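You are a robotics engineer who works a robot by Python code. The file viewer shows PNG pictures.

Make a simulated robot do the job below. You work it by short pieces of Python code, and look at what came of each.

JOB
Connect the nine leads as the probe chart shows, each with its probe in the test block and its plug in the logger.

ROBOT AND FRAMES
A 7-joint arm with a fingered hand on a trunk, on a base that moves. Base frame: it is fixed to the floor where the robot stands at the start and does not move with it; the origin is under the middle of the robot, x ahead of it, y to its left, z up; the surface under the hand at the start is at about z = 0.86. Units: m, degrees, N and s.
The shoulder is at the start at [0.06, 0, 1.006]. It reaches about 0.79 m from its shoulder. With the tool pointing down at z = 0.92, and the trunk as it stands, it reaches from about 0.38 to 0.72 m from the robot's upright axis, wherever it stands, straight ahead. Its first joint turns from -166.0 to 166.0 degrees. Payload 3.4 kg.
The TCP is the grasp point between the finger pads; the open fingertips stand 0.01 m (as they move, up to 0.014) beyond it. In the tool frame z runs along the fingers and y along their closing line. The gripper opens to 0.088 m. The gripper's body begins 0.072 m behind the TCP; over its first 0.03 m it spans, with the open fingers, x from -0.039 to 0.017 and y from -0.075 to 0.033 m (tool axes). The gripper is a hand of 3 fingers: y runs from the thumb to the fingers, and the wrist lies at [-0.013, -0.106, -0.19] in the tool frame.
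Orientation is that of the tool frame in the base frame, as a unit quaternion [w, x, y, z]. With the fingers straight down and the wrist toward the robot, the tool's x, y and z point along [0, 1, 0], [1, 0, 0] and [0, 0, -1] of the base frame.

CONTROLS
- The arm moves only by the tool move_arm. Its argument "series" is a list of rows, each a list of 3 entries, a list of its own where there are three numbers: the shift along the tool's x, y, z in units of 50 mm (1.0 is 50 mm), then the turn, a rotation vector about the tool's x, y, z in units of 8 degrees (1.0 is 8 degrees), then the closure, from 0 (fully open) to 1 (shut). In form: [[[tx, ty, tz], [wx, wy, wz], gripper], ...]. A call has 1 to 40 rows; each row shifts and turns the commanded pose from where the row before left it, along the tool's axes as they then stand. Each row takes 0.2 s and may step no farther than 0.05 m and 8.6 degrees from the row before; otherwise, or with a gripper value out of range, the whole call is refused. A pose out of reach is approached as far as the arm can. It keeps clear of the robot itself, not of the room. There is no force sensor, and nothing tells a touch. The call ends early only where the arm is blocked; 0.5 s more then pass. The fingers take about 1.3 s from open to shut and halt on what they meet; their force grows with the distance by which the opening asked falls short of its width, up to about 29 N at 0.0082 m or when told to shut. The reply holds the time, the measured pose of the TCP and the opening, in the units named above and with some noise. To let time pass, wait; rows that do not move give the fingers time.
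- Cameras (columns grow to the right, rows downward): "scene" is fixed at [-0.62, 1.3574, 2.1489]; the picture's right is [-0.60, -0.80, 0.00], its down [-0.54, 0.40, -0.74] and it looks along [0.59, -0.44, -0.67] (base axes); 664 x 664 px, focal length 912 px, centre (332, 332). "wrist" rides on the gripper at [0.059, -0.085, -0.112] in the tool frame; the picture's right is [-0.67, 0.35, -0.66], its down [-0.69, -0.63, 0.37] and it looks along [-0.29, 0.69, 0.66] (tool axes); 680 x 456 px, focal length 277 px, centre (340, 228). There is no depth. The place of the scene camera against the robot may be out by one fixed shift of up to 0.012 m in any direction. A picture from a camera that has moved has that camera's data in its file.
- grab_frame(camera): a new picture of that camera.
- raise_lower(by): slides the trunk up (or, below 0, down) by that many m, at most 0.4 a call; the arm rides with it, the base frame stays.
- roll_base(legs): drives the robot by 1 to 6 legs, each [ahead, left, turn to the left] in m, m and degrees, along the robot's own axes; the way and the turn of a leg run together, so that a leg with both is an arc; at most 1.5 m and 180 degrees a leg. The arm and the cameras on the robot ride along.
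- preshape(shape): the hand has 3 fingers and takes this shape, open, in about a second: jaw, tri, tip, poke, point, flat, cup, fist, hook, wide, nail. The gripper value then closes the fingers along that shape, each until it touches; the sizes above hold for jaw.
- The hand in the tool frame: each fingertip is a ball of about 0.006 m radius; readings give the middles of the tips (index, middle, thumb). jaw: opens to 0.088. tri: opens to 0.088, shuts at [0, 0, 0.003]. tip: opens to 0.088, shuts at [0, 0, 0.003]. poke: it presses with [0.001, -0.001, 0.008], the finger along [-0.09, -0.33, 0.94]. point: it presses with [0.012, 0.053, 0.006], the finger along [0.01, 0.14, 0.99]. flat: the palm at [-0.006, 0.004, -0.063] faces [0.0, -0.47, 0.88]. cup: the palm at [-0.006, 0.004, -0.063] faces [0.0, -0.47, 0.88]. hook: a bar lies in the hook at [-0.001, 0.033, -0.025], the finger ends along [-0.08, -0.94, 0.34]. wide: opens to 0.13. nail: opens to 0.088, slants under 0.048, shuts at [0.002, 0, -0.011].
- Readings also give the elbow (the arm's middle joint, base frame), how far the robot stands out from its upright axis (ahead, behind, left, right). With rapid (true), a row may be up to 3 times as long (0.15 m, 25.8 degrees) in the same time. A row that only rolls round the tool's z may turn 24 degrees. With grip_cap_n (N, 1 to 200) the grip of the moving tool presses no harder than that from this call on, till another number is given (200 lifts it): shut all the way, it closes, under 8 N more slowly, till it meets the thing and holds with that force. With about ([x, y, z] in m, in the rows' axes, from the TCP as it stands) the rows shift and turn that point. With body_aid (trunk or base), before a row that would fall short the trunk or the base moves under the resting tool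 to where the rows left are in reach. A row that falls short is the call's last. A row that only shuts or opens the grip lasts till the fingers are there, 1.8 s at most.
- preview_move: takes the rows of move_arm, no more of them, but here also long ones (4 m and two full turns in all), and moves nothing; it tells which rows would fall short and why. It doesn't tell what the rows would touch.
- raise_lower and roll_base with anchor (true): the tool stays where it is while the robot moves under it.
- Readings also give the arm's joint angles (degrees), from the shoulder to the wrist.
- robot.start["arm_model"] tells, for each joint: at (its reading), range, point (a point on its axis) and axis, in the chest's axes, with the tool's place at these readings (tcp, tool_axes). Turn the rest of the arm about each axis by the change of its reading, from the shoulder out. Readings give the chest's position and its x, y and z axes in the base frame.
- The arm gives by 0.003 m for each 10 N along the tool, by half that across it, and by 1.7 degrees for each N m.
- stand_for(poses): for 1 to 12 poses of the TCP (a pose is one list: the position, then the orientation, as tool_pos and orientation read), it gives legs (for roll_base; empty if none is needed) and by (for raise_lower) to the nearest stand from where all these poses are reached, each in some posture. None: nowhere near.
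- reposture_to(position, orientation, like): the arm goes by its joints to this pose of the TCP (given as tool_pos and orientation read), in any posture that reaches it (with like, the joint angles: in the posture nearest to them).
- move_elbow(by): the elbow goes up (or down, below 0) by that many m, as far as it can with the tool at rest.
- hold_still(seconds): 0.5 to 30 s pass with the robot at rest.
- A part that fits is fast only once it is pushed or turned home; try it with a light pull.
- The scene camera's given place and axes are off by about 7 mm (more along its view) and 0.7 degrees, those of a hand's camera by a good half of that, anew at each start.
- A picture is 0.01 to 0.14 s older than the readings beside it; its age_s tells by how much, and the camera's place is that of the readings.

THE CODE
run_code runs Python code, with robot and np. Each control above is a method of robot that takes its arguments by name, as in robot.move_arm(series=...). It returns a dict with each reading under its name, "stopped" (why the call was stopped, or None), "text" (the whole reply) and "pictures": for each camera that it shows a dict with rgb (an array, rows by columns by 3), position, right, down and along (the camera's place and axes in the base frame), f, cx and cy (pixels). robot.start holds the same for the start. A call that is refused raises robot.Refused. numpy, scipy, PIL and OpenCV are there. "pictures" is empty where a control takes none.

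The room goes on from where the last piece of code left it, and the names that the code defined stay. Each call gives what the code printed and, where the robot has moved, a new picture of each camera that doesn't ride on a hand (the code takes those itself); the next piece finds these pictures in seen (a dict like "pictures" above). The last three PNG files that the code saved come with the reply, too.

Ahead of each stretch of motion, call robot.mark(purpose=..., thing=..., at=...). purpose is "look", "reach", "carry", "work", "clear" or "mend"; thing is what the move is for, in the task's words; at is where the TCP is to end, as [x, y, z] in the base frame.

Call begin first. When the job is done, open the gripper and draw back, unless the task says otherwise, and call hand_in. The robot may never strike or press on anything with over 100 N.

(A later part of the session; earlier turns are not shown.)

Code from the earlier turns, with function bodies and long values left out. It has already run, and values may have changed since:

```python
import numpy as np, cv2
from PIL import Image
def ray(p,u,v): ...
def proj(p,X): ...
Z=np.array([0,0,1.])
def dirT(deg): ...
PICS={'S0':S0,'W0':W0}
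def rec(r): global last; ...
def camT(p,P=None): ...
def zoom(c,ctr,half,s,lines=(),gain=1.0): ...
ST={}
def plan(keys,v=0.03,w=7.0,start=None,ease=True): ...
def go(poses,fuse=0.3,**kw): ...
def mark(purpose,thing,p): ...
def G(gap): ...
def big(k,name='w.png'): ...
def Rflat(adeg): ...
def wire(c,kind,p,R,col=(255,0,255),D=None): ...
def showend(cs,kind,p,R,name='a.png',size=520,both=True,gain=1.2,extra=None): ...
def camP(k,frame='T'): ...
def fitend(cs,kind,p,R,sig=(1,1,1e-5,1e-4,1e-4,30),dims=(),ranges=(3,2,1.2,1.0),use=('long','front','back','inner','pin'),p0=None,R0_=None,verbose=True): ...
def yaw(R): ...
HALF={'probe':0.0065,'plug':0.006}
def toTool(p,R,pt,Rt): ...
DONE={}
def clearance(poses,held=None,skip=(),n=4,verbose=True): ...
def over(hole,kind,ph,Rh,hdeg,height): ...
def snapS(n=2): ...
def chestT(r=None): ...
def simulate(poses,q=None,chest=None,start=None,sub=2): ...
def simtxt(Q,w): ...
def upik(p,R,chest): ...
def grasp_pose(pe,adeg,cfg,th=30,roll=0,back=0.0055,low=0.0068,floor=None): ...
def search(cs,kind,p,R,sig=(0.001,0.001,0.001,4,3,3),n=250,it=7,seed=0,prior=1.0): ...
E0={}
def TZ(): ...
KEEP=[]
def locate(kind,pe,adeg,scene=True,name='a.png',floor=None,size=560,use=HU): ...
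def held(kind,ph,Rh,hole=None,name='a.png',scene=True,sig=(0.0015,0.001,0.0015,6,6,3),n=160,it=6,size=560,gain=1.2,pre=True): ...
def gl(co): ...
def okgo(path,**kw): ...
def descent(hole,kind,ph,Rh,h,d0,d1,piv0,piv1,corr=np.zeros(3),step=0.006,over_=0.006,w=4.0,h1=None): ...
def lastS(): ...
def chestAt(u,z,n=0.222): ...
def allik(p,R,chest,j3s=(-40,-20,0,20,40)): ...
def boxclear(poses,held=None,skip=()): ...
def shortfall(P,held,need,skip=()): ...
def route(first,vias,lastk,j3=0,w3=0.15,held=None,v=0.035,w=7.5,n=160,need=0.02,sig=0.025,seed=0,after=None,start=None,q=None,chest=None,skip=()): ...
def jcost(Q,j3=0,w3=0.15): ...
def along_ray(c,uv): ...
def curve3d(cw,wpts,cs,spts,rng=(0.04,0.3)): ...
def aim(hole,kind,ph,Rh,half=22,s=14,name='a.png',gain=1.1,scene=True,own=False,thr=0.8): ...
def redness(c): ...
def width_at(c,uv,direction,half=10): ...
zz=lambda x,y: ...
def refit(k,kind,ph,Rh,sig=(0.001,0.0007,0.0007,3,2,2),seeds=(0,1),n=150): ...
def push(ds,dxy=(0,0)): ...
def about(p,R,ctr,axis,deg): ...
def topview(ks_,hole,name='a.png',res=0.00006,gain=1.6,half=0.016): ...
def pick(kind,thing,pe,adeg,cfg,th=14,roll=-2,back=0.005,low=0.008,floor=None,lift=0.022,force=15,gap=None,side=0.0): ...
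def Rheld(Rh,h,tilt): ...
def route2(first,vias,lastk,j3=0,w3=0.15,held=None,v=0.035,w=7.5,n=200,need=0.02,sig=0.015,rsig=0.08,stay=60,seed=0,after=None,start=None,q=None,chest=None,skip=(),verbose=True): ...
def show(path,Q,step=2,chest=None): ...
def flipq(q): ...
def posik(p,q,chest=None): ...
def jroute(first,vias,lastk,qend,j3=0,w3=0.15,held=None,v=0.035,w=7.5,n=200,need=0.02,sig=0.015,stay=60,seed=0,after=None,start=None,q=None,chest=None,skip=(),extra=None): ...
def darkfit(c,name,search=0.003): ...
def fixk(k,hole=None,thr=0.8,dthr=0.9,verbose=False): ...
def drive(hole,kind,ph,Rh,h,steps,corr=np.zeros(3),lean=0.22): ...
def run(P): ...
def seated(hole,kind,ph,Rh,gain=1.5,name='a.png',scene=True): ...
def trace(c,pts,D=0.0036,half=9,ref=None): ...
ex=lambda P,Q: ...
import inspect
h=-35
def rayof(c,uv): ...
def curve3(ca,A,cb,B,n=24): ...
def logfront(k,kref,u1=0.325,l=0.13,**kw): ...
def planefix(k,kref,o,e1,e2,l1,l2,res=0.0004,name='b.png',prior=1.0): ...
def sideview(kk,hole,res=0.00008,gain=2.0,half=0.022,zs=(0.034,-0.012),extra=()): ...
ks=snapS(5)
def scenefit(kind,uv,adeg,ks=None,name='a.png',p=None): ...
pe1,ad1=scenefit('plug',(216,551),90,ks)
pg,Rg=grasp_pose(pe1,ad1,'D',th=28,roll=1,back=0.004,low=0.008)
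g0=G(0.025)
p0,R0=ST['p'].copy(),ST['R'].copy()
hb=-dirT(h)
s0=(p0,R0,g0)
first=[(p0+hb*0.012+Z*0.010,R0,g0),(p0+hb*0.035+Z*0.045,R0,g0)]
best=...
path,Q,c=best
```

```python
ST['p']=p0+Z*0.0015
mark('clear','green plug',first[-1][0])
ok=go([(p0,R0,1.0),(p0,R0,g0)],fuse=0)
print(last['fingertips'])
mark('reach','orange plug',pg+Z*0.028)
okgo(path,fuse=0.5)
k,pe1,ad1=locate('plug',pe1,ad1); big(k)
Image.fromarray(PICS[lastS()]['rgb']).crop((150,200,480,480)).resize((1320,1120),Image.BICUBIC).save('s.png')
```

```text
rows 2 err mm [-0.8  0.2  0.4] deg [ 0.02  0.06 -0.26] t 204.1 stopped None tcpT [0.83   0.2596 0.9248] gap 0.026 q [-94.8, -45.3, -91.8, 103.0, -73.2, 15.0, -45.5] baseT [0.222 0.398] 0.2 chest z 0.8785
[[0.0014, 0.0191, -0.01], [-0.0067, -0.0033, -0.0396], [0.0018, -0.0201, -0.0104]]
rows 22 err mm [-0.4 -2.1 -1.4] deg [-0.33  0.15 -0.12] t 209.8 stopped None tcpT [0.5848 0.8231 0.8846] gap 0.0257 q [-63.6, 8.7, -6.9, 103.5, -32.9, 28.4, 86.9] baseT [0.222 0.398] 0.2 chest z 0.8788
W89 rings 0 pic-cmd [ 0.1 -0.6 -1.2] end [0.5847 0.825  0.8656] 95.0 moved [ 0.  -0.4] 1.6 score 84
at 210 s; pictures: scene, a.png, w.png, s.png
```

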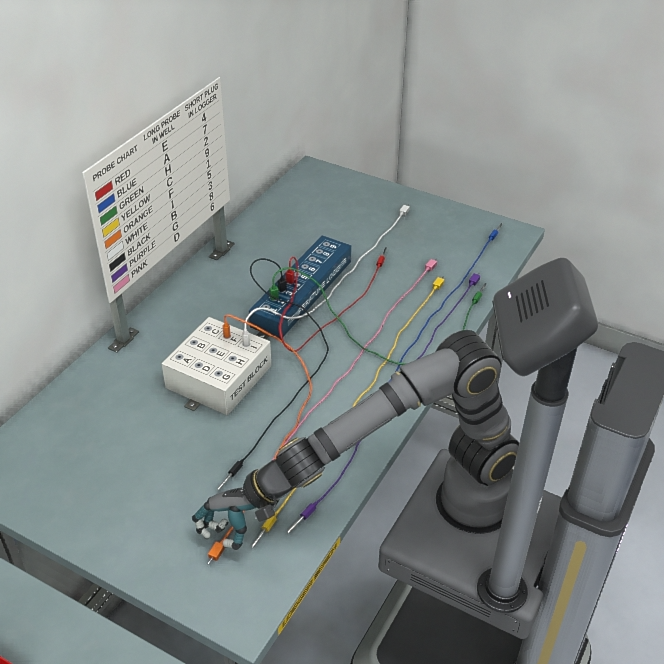

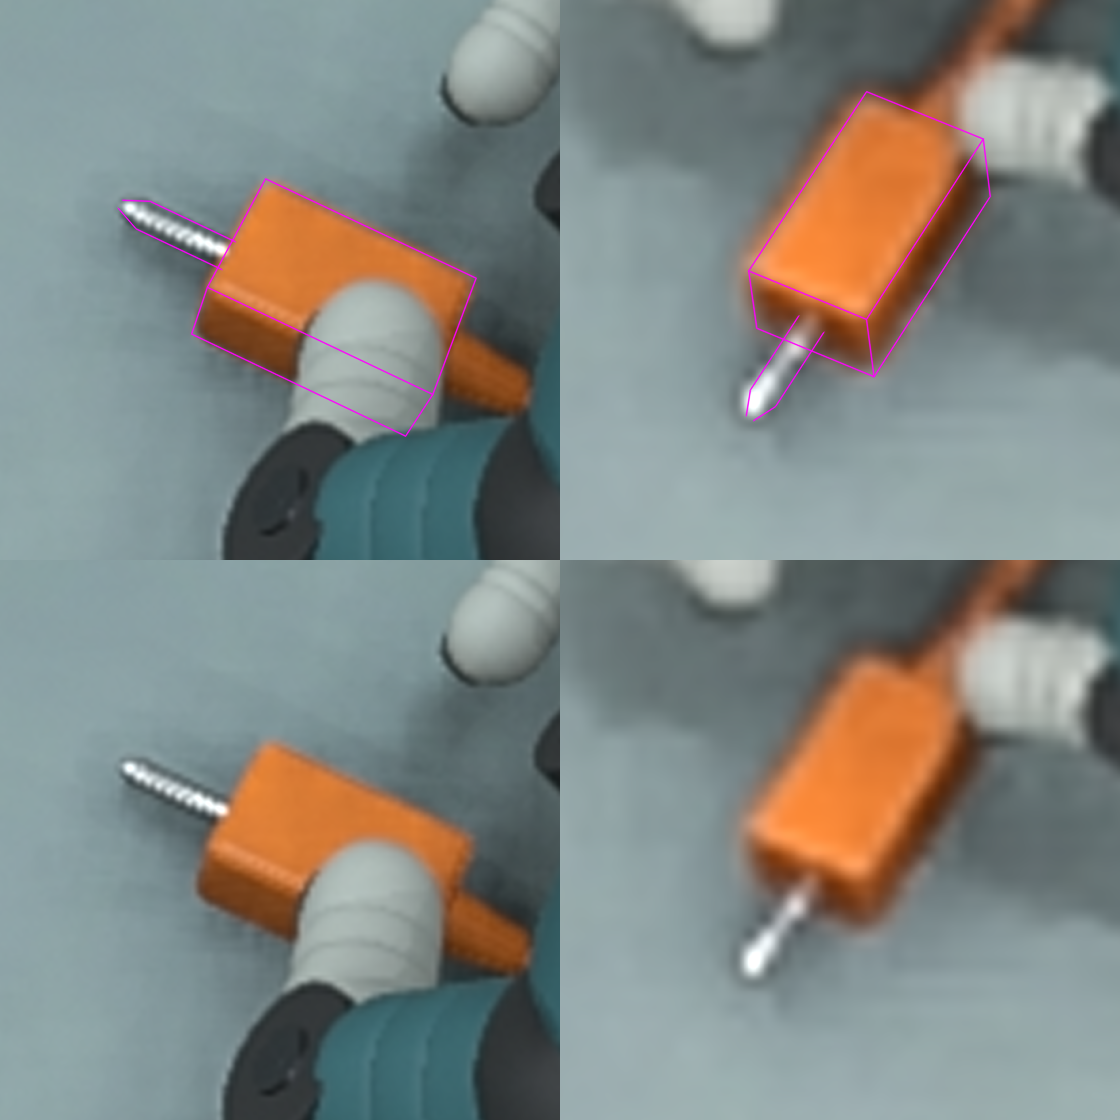

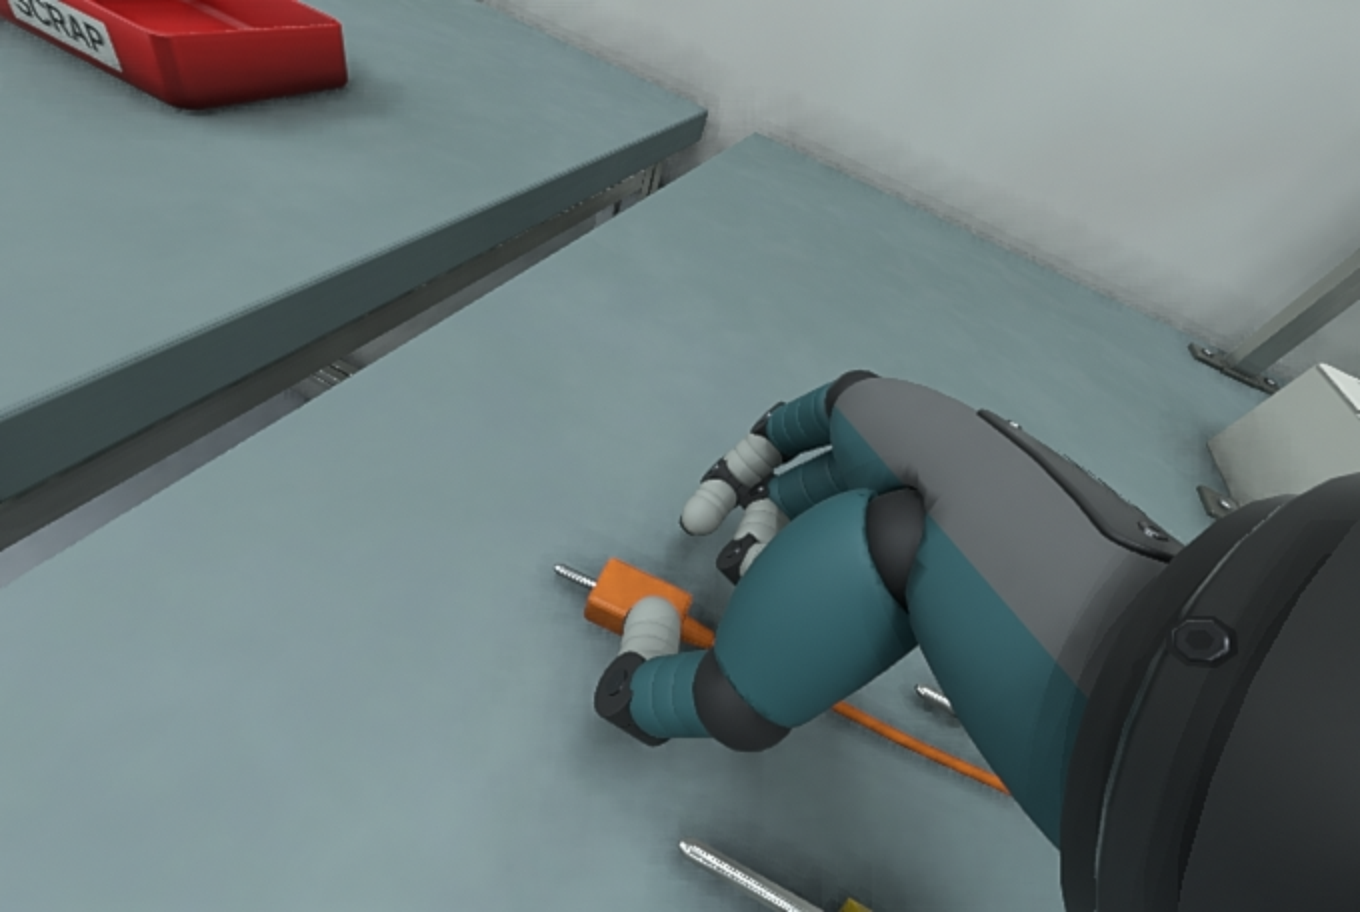

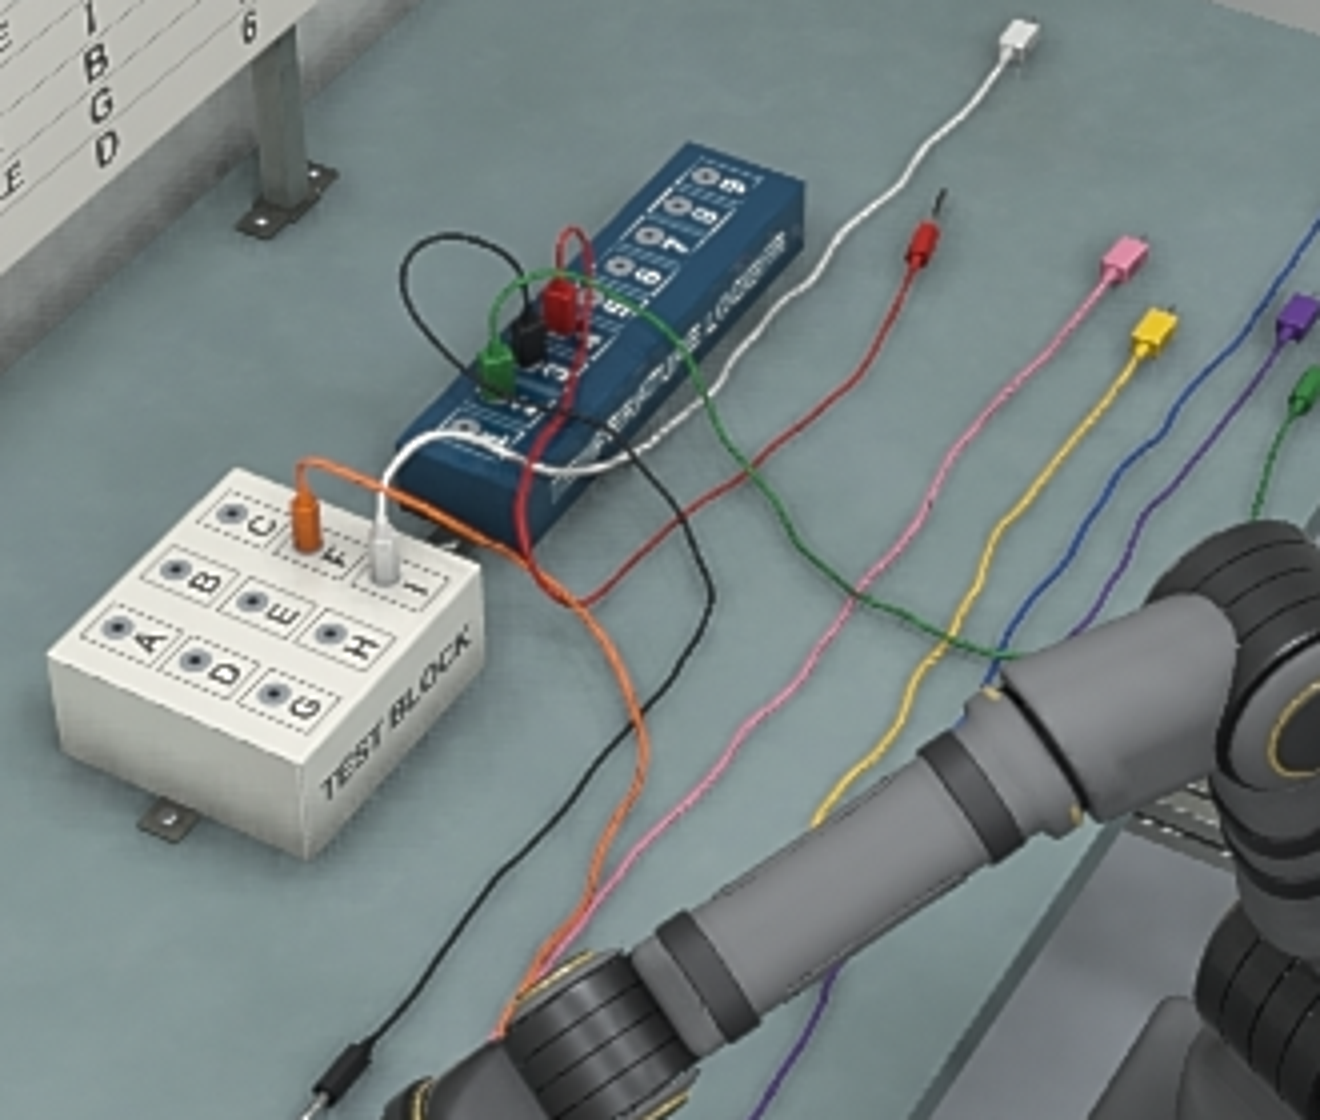

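```python
res=pick('plug','orange plug',pe1,ad1-0.5,'D',th=28,roll=1,back=0.004,low=0.008,force=20,lift=0.025,gap=0.023,side=0)
if res:
    pg,Rg=res; ph,Rh=toTool(pe1,Rflat(ad1),pg,Rg); print((ph*1e3).round(1),Rh[:,0].round(3))
    k,ks,ph,Rh=held('plug',ph,Rh)
```

```text
rows 5 err mm [-0.7 -0.   1.7] deg [0.05 0.19 0.04] t 212.2 stopped None tcpT [0.5841 0.825  0.8593] gap 0.013 q [-64.0, 10.6, -7.7, 106.2, -35.8, 23.5, 90.0] baseT [0.222 0.398] 0.2 chest z 0.8788
shut: [[0.0033, 0.011, -0.0111], [-0.0062, -0.0032, -0.0447], [0.0017, -0.0142, -0.0124]]
rows 5 err mm [-0.3 -0.   0.7] deg [ 0.05  0.23 -0.01] t 213.7 stopped None tcpT [0.5844 0.8241 0.8833] gap 0.0117 q [-62.5, 8.8, -6.2, 103.6, -31.3, 27.3, 84.6] baseT [0.222 0.398] 0.2 chest z 0.8788
lifted: [[0.0033, 0.011, -0.0111], [-0.0068, -0.0019, -0.0492], [0.0017, -0.0142, -0.0124]]
[ 3.6 -0.5 -7.4] [ 0.883 -0.009  0.469]
  in hand [ 2.6 -0.9 -7. ] [ 0.866 -0.03   0.499] tip [26.8 -1.7  7. ] score 183
  in hand [ 2.8 -1.  -6.9] [ 0.885 -0.053  0.463] tip [27.6 -2.4  6. ] score 178
W90 S66 rings 0 pic-cmd [0.2 0.6 0.3] axis [-0.108  0.994 -0.035]
at 214 s; pictures: scene, a.png
```

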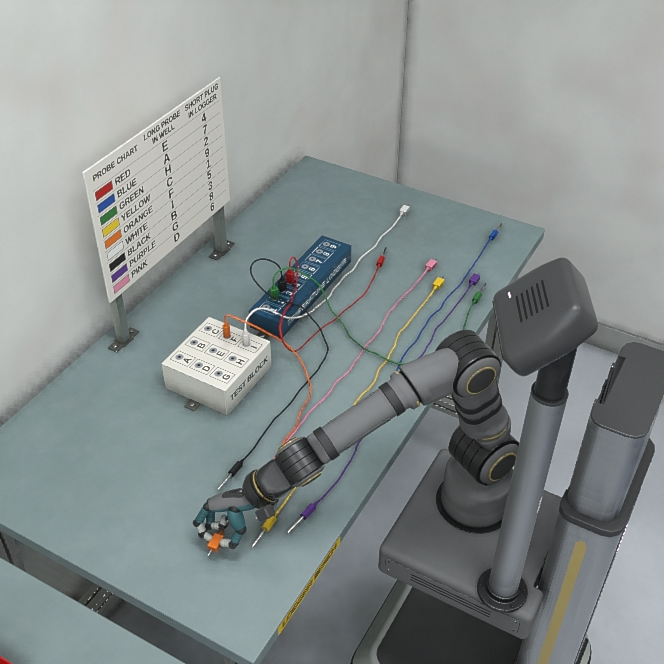

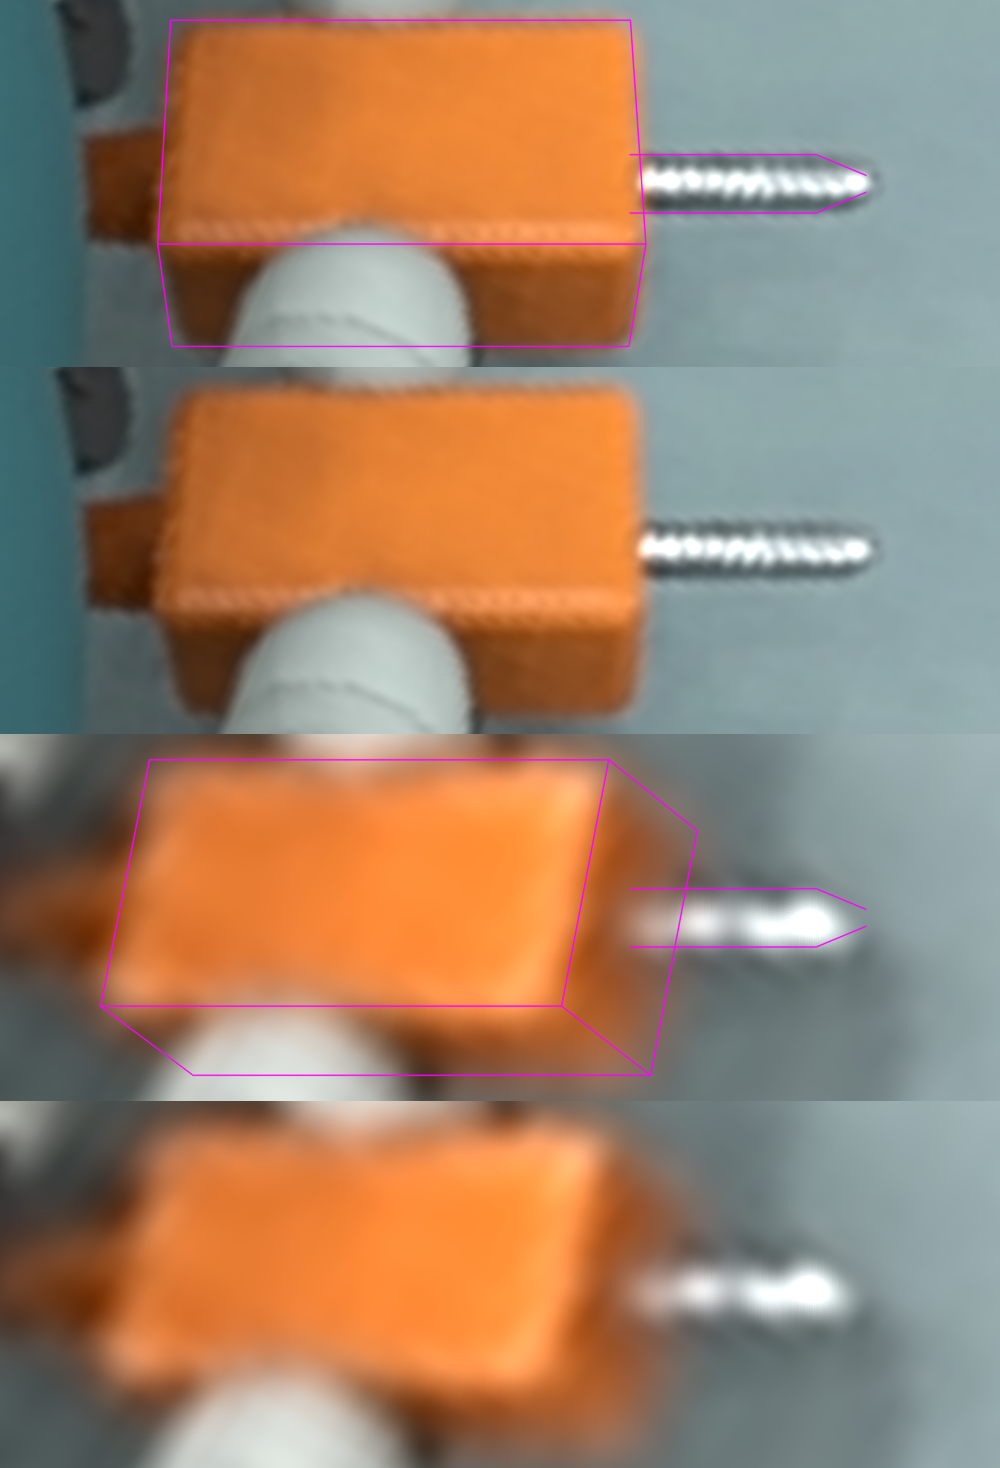

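```python
HELD=('plug',ph,Rh); h=-38
pH,RH=over('1','plug',ph,Rh,h,0.034)
qe=posik(pH,np.array([-88,-40,-85,98,-67,24,-45.]),None); print(qe.round(0))
vias=[(np.array([0.63,0.745,0.99]),0.17),(np.array([0.705,0.61,1.085]),0.45),(np.array([0.775,0.46,1.115]),0.75),(np.array([0.822,0.33,1.07]),0.96)]
best=None
for seed in (0,1):
    r_=jroute([(ST['p']+[0.002,-0.004,0.015],ST['R'],None)],vias,[(pH+[0,0,0.03],RH,None),(pH,RH,None)],qe,j3=-70,held=HELD,n=150,seed=seed,after=[(over('1','plug',ph,Rh,h,-0.014))+(1.0,)])
    if best is None or r_[2]<best[2]: best=r_
path,Q,c=best
show(path,Q[:len(path)]); clearance(path,HELD,n=6); print(Q[-1].round())
print([ (R@Rh[:,0]).round(2).tolist() for p,R,g in path[::3]])
```

```text
[-97. -43. -85.  99. -67.  24. -45.]
route 23 rows cost 44.4 short 5.0 nudges [[0.0, 0.0, 0.0], [0.0, -2.0, -5.0], [0.0, 0.0, 0.0], [3.0, 0.0, -0.0]]
end [-104.  -21. -110.  107.  -46.   -1.  -45.] j1 -104..-57 j4 93..107 j5 -46..-28 j6 -1..31 j7 -52..82 step 14 miss 0 elbow [0.34 0.31 1.12]
route 23 rows cost 43.7 short 5.0 nudges [[0.0, 3.0, -1.0], [0.0, 0.0, 0.0], [-1.0, -3.0, 0.0], [9.0, 10.0, -7.0]]
end [-104.  -21. -110.  107.  -39.   -1.  -52.] j1 -104..-57 j4 93..107 j5 -39..-28 j6 -1..31 j7 -57..82 step 13 miss 0 elbow [0.34 0.31 1.12]
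[0.587 0.822 0.897] h 93 dip 62 [-62.   8.  -6. 102. -30.  29.  82.] [0.32 0.46 1.13]
[0.608 0.786 0.951] h 81 dip 63 [-59.   0.  -7. 103. -30.  30.  71.] [0.3  0.43 1.14]
[0.634 0.741 0.996] h 60 dip 64 [-57.  -6. -10. 105. -31.  28.  56.] [0.29 0.4  1.14]
[0.66  0.694 1.038] h 39 dip 64 [-57. -10. -14. 102. -30.  30.  40.] [0.28 0.39 1.14]
[0.688 0.642 1.074] h 19 dip 61 [-57. -13. -20.  99. -30.  30.  25.] [0.28 0.37 1.14]
[0.719 0.584 1.089] h 3 dip 54 [-58. -16. -27. 100. -31.  25.   8.] [0.27 0.36 1.14]
[0.752 0.525 1.097] h -9 dip 45 [-63. -17. -39. 100. -30.  20. -12.] [0.28 0.35 1.14]
[0.783 0.464 1.1  ] h -17 dip 37 [-75. -19. -56.  98. -28.  18. -32.] [0.29 0.33 1.13]
[0.811 0.403 1.091] h -27 dip 31 [-86. -20. -72.  94. -31.  19. -46.] [0.31 0.32 1.13]
[0.831 0.343 1.065] h -35 dip 25 [-93. -19. -85.  93. -35.  16. -53.] [0.32 0.32 1.13]
[0.829 0.296 1.016] h -38 dip 29 [-94. -26. -91.  95. -37.  17. -57.] [0.32 0.29 1.11]
[0.829 0.293 0.97 ] h -38 dip 30 [-96. -24. -97. 102. -39.   9. -55.] [0.33 0.3  1.11]
clear: white arc 5mm imcp@22, black loop 9mm body@21, orange arc 21mm imcp@22, in 2 22mm pin@22, tail 2 23mm body@22, table 27mm body@0
[-104.  -21. -110.  107.  -39.   -1.  -52.]
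[[-0.11, 0.99, -0.03], [-0.19, 0.97, -0.14], [-0.2, 0.91, -0.35], [-0.13, 0.8, -0.58], [-0.01, 0.59, -0.81], [0.07, 0.31, -0.95], [0.09, -0.0, -1.0], [-0.0, 0.0, -1.0]]
at 214 s; pictures: none, as the robot has not moved
```

```python
for h_ in (-45,-50,-55,-60,-65):
    p_,R_=over('1','plug',ph,Rh,h_,-0.014); q_,m_=upik(p_,R_,chestT()); print(h_,q_.round(0),round(m_,4),end=' '); clearance([(p_,R_,1)],HELD,n=7)
# where the white cable runs
cw=camT(PICS['W82']); cs=camT(PICS['S60'])
A=np.array([(0,475),(100,400),(200,335),(300,290),(400,255),(500,228),(600,210),(700,203),(800,178),(900,125),(960,70),(1000,5)])/2
B=np.array([(388,480),(410,448),(450,431),(490,445),(540,466),(600,467),(650,440)])/4+[150,200]
print(curve3(cw,A,cs,B,14).round(3))
```

```text
-45 [ 11.   8.   0. 108. 121.   7. 167.] 0 clear: white arc -24mm heel@0, logger -2mm body@0, black loop 9mm body@0, in 2 10mm ttip@0, orange arc 15mm flange@0, tail 2 17mm ttip@0, table 36mm pin@0
-50 [   9.    9.   -0.  108. -171.    4.  101.] 0 clear: white arc -25mm heel@0, logger -2mm body@0, orange arc 6mm flange@0, black loop 9mm body@0, in 2 11mm ttip@0, tail 2 19mm ttip@0, table 36mm pin@0
-55 [   6.    9.    0.  107. -115.    8.   49.] 0 clear: white arc -25mm heel@0, orange arc -3mm flange@0, logger -2mm body@0, black loop 9mm body@0, in 2 12mm ttip@0, tail 2 20mm ttip@0, table 36mm pin@0
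-60 [   4.   10.    0.  106. -100.   15.   37.] 0 clear: white arc -25mm heel@0, orange arc -11mm flange@0, logger -2mm body@0, black loop 9mm body@0, in 2 13mm ttip@0, tail 2 21mm ttip@0, table 36mm pin@0
-65 [  2.  12.   0. 104. -94.  21.  33.] 0 clear: white arc -25mm heel@0, orange arc -18mm flange@0, logger -2mm body@0, black loop 9mm body@0, in 2 15mm ttip@0, tail 2 21mm body@0, table 36mm pin@0
[[0.832 0.355 0.913]
 [0.822 0.359 0.934]
 [0.784 0.411 0.99 ]
 [0.809 0.362 0.953]
 [0.785 0.394 0.988]
 [0.792 0.366 0.971]
 [0.787 0.374 0.979]
 [0.786 0.356 0.966]
 [0.776 0.371 0.982]
 [0.784 0.34  0.95 ]
 [0.761 0.374 0.985]
 [0.779 0.328 0.936]
 [0.774 0.317 0.924]
 [0.771 0.303 0.91 ]
 [0.766 0.288 0.898]
 [0.762 0.272 0.889]
 [0.724 0.272 0.925]]
at 214 s; pictures: none, as the robot has not moved
```

```python
h=-54
pH,RH=over('1','plug',ph,Rh,h,0.030)
qe=posik(pH,np.array([-80,-25,-80,100,-67,28,-30.]),None); print(qe.round(0))
vias=[(np.array([0.62,0.745,0.99]),0.2),(np.array([0.685,0.61,1.085]),0.5),(np.array([0.755,0.46,1.11]),0.8),(np.array([0.815,0.33,1.065]),0.98)]
best=None; ex=lambda P,Q: 0.8*np.clip(18-Q[:,5],0,None).max()
for seed in (0,1,2):
    r_=jroute([(ST['p']+[0.002,-0.004,0.015],ST['R'],None)],vias,[(pH+[0,0,0.03],RH,None),(pH,RH,None)],qe,j3=-60,held=HELD,n=160,seed=seed,after=[(over('1','plug',ph,Rh,h,-0.014))+(1.0,)],extra=ex,skip=('white arc',))
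    if best is None or r_[2]<best[2]: best=r_
path,Q,c=best
show(path,Q[:len(path)]); clearance(path,HELD,n=6); print(Q[-1].round())
```

```text
[-97. -55. -80.  96. -67.  28. -30.]
route 25 rows cost 66.0 short 8.9 nudges [[-22.0, -61.0, 39.0], [-26.0, -29.0, -3.0], [-14.0, -6.0, 4.0], [12.0, 24.0, -38.0]]
end [-108.  -28. -102.  107. -110.   27.   23.] j1 -108..-58 j4 93..123 j5 -110..-28 j6 17..37 j7 -29..82 step 16 miss 0 elbow [0.35 0.29 1.11]
route 25 rows cost 70.7 short 8.9 nudges [[0.0, 1.0, -7.0], [-5.0, 14.0, -2.0], [-15.0, 0.0, 19.0], [7.0, 10.0, 0.0]]
end [-35.  12. -46. 107.  -9.  -3. -51.] j1 -62..-34 j4 95..107 j5 -53..-9 j6 -3..41 j7 -56..82 step 15 miss 0 elbow [0.36 0.43 1.13]
route 23 rows cost 65.1 short 8.9 nudges [[-6.0, -9.0, 12.0], [-10.0, -44.0, -22.0], [-1.0, 4.0, 4.0], [-4.0, -4.0, 6.0]]
end [-115.  -19. -114.  107. -109.   20.   29.] j1 -115..-58 j4 85..118 j5 -109..-28 j6 19..42 j7 -21..82 step 23 miss 0 elbow [0.35 0.33 1.12]
[0.587 0.822 0.898] h 93 dip 62 [-62.   8.  -6. 102. -30.  29.  82.] [0.32 0.46 1.13]
[0.599 0.787 0.956] h 80 dip 64 [-61.  -0.  -6. 102. -32.  34.  76.] [0.3  0.43 1.14]
[0.614 0.737 1.002] h 58 dip 64 [-59.  -9.  -7. 107. -42.  34.  71.] [0.28 0.39 1.14]
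[0.632 0.676 1.029] h 41 dip 61 [-58. -19. -13. 113. -45.  28.  57.] [0.26 0.35 1.14]
[0.654 0.613 1.048] h 30 dip 56 [-63. -28. -25. 118. -44.  21.  36.] [0.25 0.31 1.12]
[0.683 0.554 1.068] h 22 dip 51 [-73. -37. -39. 116. -46.  20.  15.] [0.26 0.27 1.1 ]
[0.728 0.507 1.092] h 7 dip 50 [-86. -38. -52. 103. -47.  29.  -4.] [0.3  0.26 1.1 ]
[0.768 0.452 1.101] h -12 dip 49 [-95. -36. -62.  91. -48.  38. -18.] [0.33 0.27 1.1 ]
[0.79  0.387 1.092] h -30 dip 47 [-97. -32. -70.  86. -51.  42. -21.] [0.33 0.28 1.11]
[0.811 0.325 1.07 ] h -48 dip 41 [-101.  -26.  -83.   85.  -57.   40.  -20.] [0.34 0.3  1.12]
[0.827 0.293 1.013] h -54 dip 31 [-104.  -20.  -97.   95.  -71.   27.  -11.] [0.34 0.32 1.12]
[0.828 0.291 0.966] h -54 dip 30 [-110.  -17. -108.  102.  -86.   20.    7.] [0.34 0.33 1.13]
clear: white arc 2mm tbase@22, black loop 9mm body@21, orange arc 16mm camera@21, in 2 21mm pin@22, tail 2 22mm body@22, table 27mm body@0
[-115.  -19. -114.  107. -109.   20.   29.]
at 214 s; pictures: none, as the robot has not moved
```

```python
h=-58
pH,RH=over('1','plug',ph,Rh,h,0.030); aft=[(over('1','plug',ph,Rh,h,-0.014))+(1.0,)]
cands=[]
for hs,ts in [((-86,-80,-70,-60),(65,35,12,0)),((-75,-62,-55,-57),(65,35,14,2)),((-80,-72,-66,-60),(68,42,22,6))]:
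    pts=[(0.62,0.745,0.99),(0.685,0.61,1.075),(0.755,0.46,1.10),(0.815,0.33,1.06)]
    P_=plan([(ST['p']+[0.002,-0.004,0.015],ST['R'],None)]+[(np.array(p_),Rheld(Rh,a_,t_),None) for p_,a_,t_ in zip(pts,hs,ts)]+[(pH+[0,0,0.03],RH,None),(pH,RH,None)],v=0.035,w=7.5)
    Q_,m_=simulate(P_+aft); print(len(P_),simtxt(Q_,m_)); cands.append((P_,Q_))
show(*cands[2])
```

```text
23 end [-57.  26. -74. 106. -72.  -8.  26.] j1 -62..-22 j4 56..106 j5 -72..-24 j6 -8..85 j7 -28..82 step 36 miss 12
23 end [-54.  22. -69. 106. -63.  -4.  14.] j1 -62..-25 j4 67..106 j5 -63..-19 j6 -4..73 j7 -34..82 step 27 miss 1
23 end [-56.  24. -72. 106. -70.  -6.  23.] j1 -62..-22 j4 62..106 j5 -70..-20 j6 -6..77 j7 -34..82 step 34 miss 5
[0.587 0.822 0.897] h 93 dip 62 [-62.   8.  -6. 102. -30.  29.  82.] [0.32 0.46 1.13]
[0.603 0.785 0.952] h 95 dip 71 [-58.   6.  -5.  92. -21.  45.  63.] [0.32 0.45 1.13]
[0.623 0.738 0.996] h 101 dip 84 [-55.   8.  -6.  79. -21.  62.  48.] [0.32 0.46 1.13]
[0.647 0.688 1.036] h -77 dip 86 [-52.   9.  -8.  69. -22.  72.  33.] [0.33 0.46 1.13]
[0.674 0.634 1.067] h -73 dip 76 [-49.  10. -10.  63. -24.  77.  19.] [0.34 0.46 1.13]
[0.702 0.574 1.084] h -71 dip 67 [-44.   9. -13.  62. -26.  75.   6.] [0.34 0.45 1.13]
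[0.73  0.514 1.096] h -68 dip 59 [-40.   8. -16.  64. -27.  70.  -5.] [0.34 0.44 1.13]
[0.759 0.452 1.1  ] h -66 dip 51 [-34.   6. -19.  68. -27.  62. -16.] [0.34 0.43 1.13]
[0.788 0.392 1.089] h -63 dip 44 [-29.   5. -22.  74. -26.  49. -25.] [0.34 0.42 1.14]
[0.813 0.335 1.063] h -60 dip 37 [-24.   6. -25.  82. -25.  34. -33.] [0.34 0.41 1.14]
[0.826 0.294 1.012] h -58 dip 30 [-22.   6. -29.  94. -33.  16. -30.] [0.34 0.41 1.13]
[0.827 0.291 0.966] h -58 dip 30 [-31.   9. -39. 101. -52.   9.  -9.] [0.35 0.42 1.13]
at 214 s; pictures: none, as the robot has not moved
```

```python
h=-42
pH,RH=over('1','plug',ph,Rh,h,0.030); aft=[(over('1','plug',ph,Rh,h,d_))+(1.0,) for d_ in (0.008,-0.014)]
qe=posik(pH,np.array([-92,-45,-85,98,-72,22,-40.]),None); print(qe.round(0))
vias=[(np.array([0.612,0.725,0.99]),0.2),(np.array([0.668,0.585,1.07]),0.48),(np.array([0.745,0.445,1.10]),0.76),(np.array([0.815,0.325,1.06]),0.97)]
best=None; ex=lambda P,Q: 0.7*np.clip(14-Q[:,5],0,None).max()
for seed in (0,1,2):
    r_=jroute([(ST['p']+[0.002,-0.004,0.015],ST['R'],None)],vias,[(pH+[0,0,0.03],RH,None),(pH,RH,None)],qe,j3=-90,held=HELD,n=160,seed=seed,after=aft,extra=ex,skip=('white arc',),stay=120)
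    if best is None or r_[2]<best[2]: best=r_
path,Q,c=best
show(path,Q[:len(path)]); clearance(path,HELD,n=6); print(Q[-1].round())
```

```text
[-96. -43. -85. 101. -72.  22. -40.]
route 26 rows cost 53.4 short 5.0 nudges [[-11.0, -4.0, -8.0], [-28.0, -7.0, -3.0], [0.0, 0.0, 1.0], [10.0, -15.0, -0.0]]
end [-100.  -32.  -97.  108. -107.   15.    9.] j1 -100..-59 j4 96..125 j5 -107..-28 j6 12..29 j7 -31..82 step 15 miss 0 elbow [0.34 0.27 1.1 ]
route 23 rows cost 61.7 short 5.0 nudges [[-3.0, -10.0, 1.0], [9.0, -1.0, 5.0], [0.0, -8.0, 7.0], [9.0, 5.0, -11.0]]
end [-119.  -13. -127.  108.  -44.   -4.  -37.] j1 -119..-58 j4 96..111 j5 -46..-23 j6 -4..31 j7 -45..82 step 15 miss 0 elbow [0.34 0.35 1.13]
route 24 rows cost 64.2 short 5.0 nudges [[0.0, 8.0, 4.0], [7.0, 23.0, -2.0], [-3.0, 2.0, 6.0], [4.0, -26.0, 1.0]]
end [-119.  -13. -127.  108.  -43.   -3.  -40.] j1 -119..-59 j4 92..112 j5 -44..-28 j6 -3..31 j7 -50..82 step 14 miss 0 elbow [0.34 0.34 1.13]
[0.591 0.802 0.925] h 89 dip 62 [-60.   3.  -6. 105. -28.  29.  76.] [0.31 0.44 1.14]
[0.596 0.753 0.961] h 75 dip 60 [-59. -10.  -9. 116. -31.  18.  63.] [0.28 0.39 1.14]
[0.605 0.697 1.   ] h 65 dip 55 [-62. -23. -18. 123. -32.  13.  49.] [0.26 0.33 1.13]
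[0.617 0.643 1.04 ] h 60 dip 50 [-68. -34. -29. 125. -33.  13.  38.] [0.25 0.28 1.11]
[0.637 0.583 1.067] h 54 dip 46 [-75. -46. -39. 124. -37.  16.  26.] [0.26 0.23 1.08]
[0.682 0.532 1.064] h 44 dip 47 [-83. -51. -50. 118. -42.  19.  12.] [0.29 0.21 1.06]
[0.737 0.492 1.058] h 32 dip 49 [-93. -53. -60. 109. -47.  23.  -1.] [0.32 0.21 1.05]
[0.783 0.442 1.054] h 15 dip 48 [-99. -55. -65. 100. -53.  27. -14.] [0.34 0.2  1.04]
[0.805 0.383 1.056] h -1 dip 40 [-96. -56. -68.  99. -60.  23. -23.] [0.33 0.2  1.04]
[0.82  0.328 1.059] h -14 dip 31 [-92. -54. -71.  99. -68.  17. -28.] [0.32 0.2  1.04]
[0.827 0.302 1.052] h -27 dip 30 [-93. -47. -74.  96. -71.  22. -31.] [0.32 0.22 1.06]
[0.829 0.293 1.013] h -40 dip 30 [-96. -39. -82.  96. -75.  27. -28.] [0.33 0.25 1.09]
[0.829 0.292 0.966] h -42 dip 30 [-97. -34. -89. 103. -84.  20. -16.] [0.33 0.26 1.1 ]
clear: white arc 4mm palm@25, black loop 9mm body@24, orange arc 19mm imcp@25, in 2 21mm pin@25, tail 2 22mm body@25, table 27mm body@0
[-100.  -32.  -97.  108. -107.   15.    9.]
at 214 s; pictures: none, as the robot has not moved
```

```python
vias=[(np.array([0.603,0.715,0.99]),0.2),(np.array([0.645,0.58,1.075]),0.48),(np.array([0.725,0.44,1.11]),0.76),(np.array([0.808,0.315,1.065]),0.97)]
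best=None
def ex(P,Q):
    p=np.array([a[0] for a in P]); i=np.argmin(np.abs(p[:,1]-0.44))
    return 0.7*np.clip(14-Q[:,5],0,None).max()+300*max(0,1.10-p[i,2])+300*max(0,p[i,0]-0.74)+0.3*max(0,np.abs(Q[:,1]).max()-50)
for seed in (0,1,2):
    r_=jroute([(ST['p']+[0.001,-0.004,0.015],ST['R'],None)],vias,[(pH+[0,0,0.03],RH,None),(pH,RH,None)],qe,j3=-90,held=HELD,n=170,seed=seed,after=aft,extra=ex,skip=('white arc',),stay=120)
    if best is None or r_[2]<best[2]: best=r_
path,Q,c=best
show(path,Q[:len(path)]); clearance(path,HELD,n=6); print(Q[-1].round())
```

```text
route 26 rows cost 55.3 short 5.0 nudges [[-23.0, -20.0, 1.0], [-15.0, 6.0, -0.0], [0.0, 11.0, -4.0], [15.0, -2.0, -29.0]]
end [ -99.  -34.  -96.  108. -106.   16.    7.] j1 -99..-60 j4 98..129 j5 -106..-28 j6 13..29 j7 -26..82 step 13 miss 0 elbow [0.34 0.26 1.09]
route 27 rows cost 57.4 short 5.0 nudges [[-1.0, -16.0, 4.0], [9.0, 5.0, 1.0], [16.0, -7.0, -9.0], [-27.0, -14.0, 15.0]]
end [ -99.  -35.  -95.  108. -106.   17.    6.] j1 -99..-56 j4 97..126 j5 -106..-30 j6 11..33 j7 -31..82 step 13 miss 0 elbow [0.34 0.26 1.09]
route 34 rows cost 62.8 short 5.0 nudges [[1.0, -19.0, 36.0], [-6.0, -7.0, -3.0], [0.0, 4.0, -4.0], [25.0, 2.0, 20.0]]
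end [-100.  -32.  -97.  108. -107.   14.    9.] j1 -100..-59 j4 96..125 j5 -107..-27 j6 14..31 j7 -41..82 step 15 miss 0 elbow [0.34 0.27 1.1 ]
[0.585 0.8   0.925] h 90 dip 62 [-61.   2.  -6. 105. -28.  29.  77.] [0.31 0.44 1.14]
[0.581 0.741 0.962] h 79 dip 59 [-60. -14. -10. 119. -30.  20.  64.] [0.27 0.37 1.14]
[0.581 0.683 1.   ] h 69 dip 54 [-62. -29. -18. 128. -31.  15.  51.] [0.25 0.31 1.12]
[0.601 0.633 1.044] h 62 dip 48 [-69. -40. -29. 128. -34.  13.  39.] [0.25 0.26 1.1 ]
[0.633 0.58  1.076] h 54 dip 44 [-76. -49. -40. 124. -39.  15.  26.] [0.26 0.22 1.07]
[0.668 0.527 1.093] h 38 dip 42 [-78. -53. -44. 120. -47.  16.  14.] [0.27 0.21 1.06]
[0.703 0.481 1.103] h 22 dip 39 [-79. -53. -48. 116. -54.  16.   3.] [0.27 0.2  1.05]
[0.74  0.43  1.105] h 7 dip 36 [-85. -55. -54. 110. -60.  20. -11.] [0.29 0.2  1.04]
[0.766 0.398 1.096] h -8 dip 35 [-87. -52. -57. 104. -64.  26. -19.] [0.3  0.21 1.06]
[0.788 0.372 1.083] h -22 dip 33 [-89. -45. -62. 101. -69.  29. -24.] [0.31 0.23 1.07]
[0.81  0.341 1.061] h -35 dip 27 [-91. -37. -70.  99. -75.  29. -25.] [0.32 0.25 1.09]
[0.828 0.297 1.013] h -41 dip 28 [-96. -37. -82.  98. -78.  27. -26.] [0.33 0.25 1.09]
[0.829 0.292 0.966] h -42 dip 30 [-97. -35. -89. 103. -85.  21. -16.] [0.33 0.26 1.09]
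clear: white arc 4mm palm@25, black loop 9mm body@24, orange arc 19mm imcp@25, in 2 21mm pin@25, tail 2 22mm body@25, table 27mm body@0
[ -99.  -34.  -96.  108. -106.   16.    7.]
at 214 s; pictures: none, as the robot has not moved
```

```python
mark('carry','orange plug',pH)
okgo(path,fuse=0.3); print(last['fingertips'])
k,ks,ph,Rh=held('plug',ph,Rh,'1'); big(k)
Image.fromarray(PICS[ks]['rgb']).crop((150,200,480,480)).resize((1320,1120),Image.BICUBIC).save('s.png')
```

```text
rows 26 err mm [-0.   1.8  1. ] deg [ 0.06 -0.26 -0.19] t 220.2 stopped None tcpT [0.8284 0.2932 0.9678] gap 0.0111 q [-96.9, -36.6, -87.6, 102.7, -87.4, 22.0, -14.3] baseT [0.222 0.398] 0.2 chest z 0.8789
[[0.0033, 0.011, -0.0111], [-0.0068, -0.0019, -0.0492], [0.0039, -0.0138, -0.0112]]
  in hand [ 4.6 -1.4 -7.3] [ 0.933 -0.003  0.36 ] tip [30.7 -1.5  2.8] score 141
  in hand [ 4.1 -0.8 -6.6] [0.924 0.012 0.383] tip [29.9 -0.5  4.1] score 143
W91 S67 rings 0 pic-cmd [0.1 1.3 0.3] axis [-0.063  0.12  -0.991] tip - hole [-1.8  5.5 29.4]
at 220 s; pictures: scene, a.png, w.png, s.png
```

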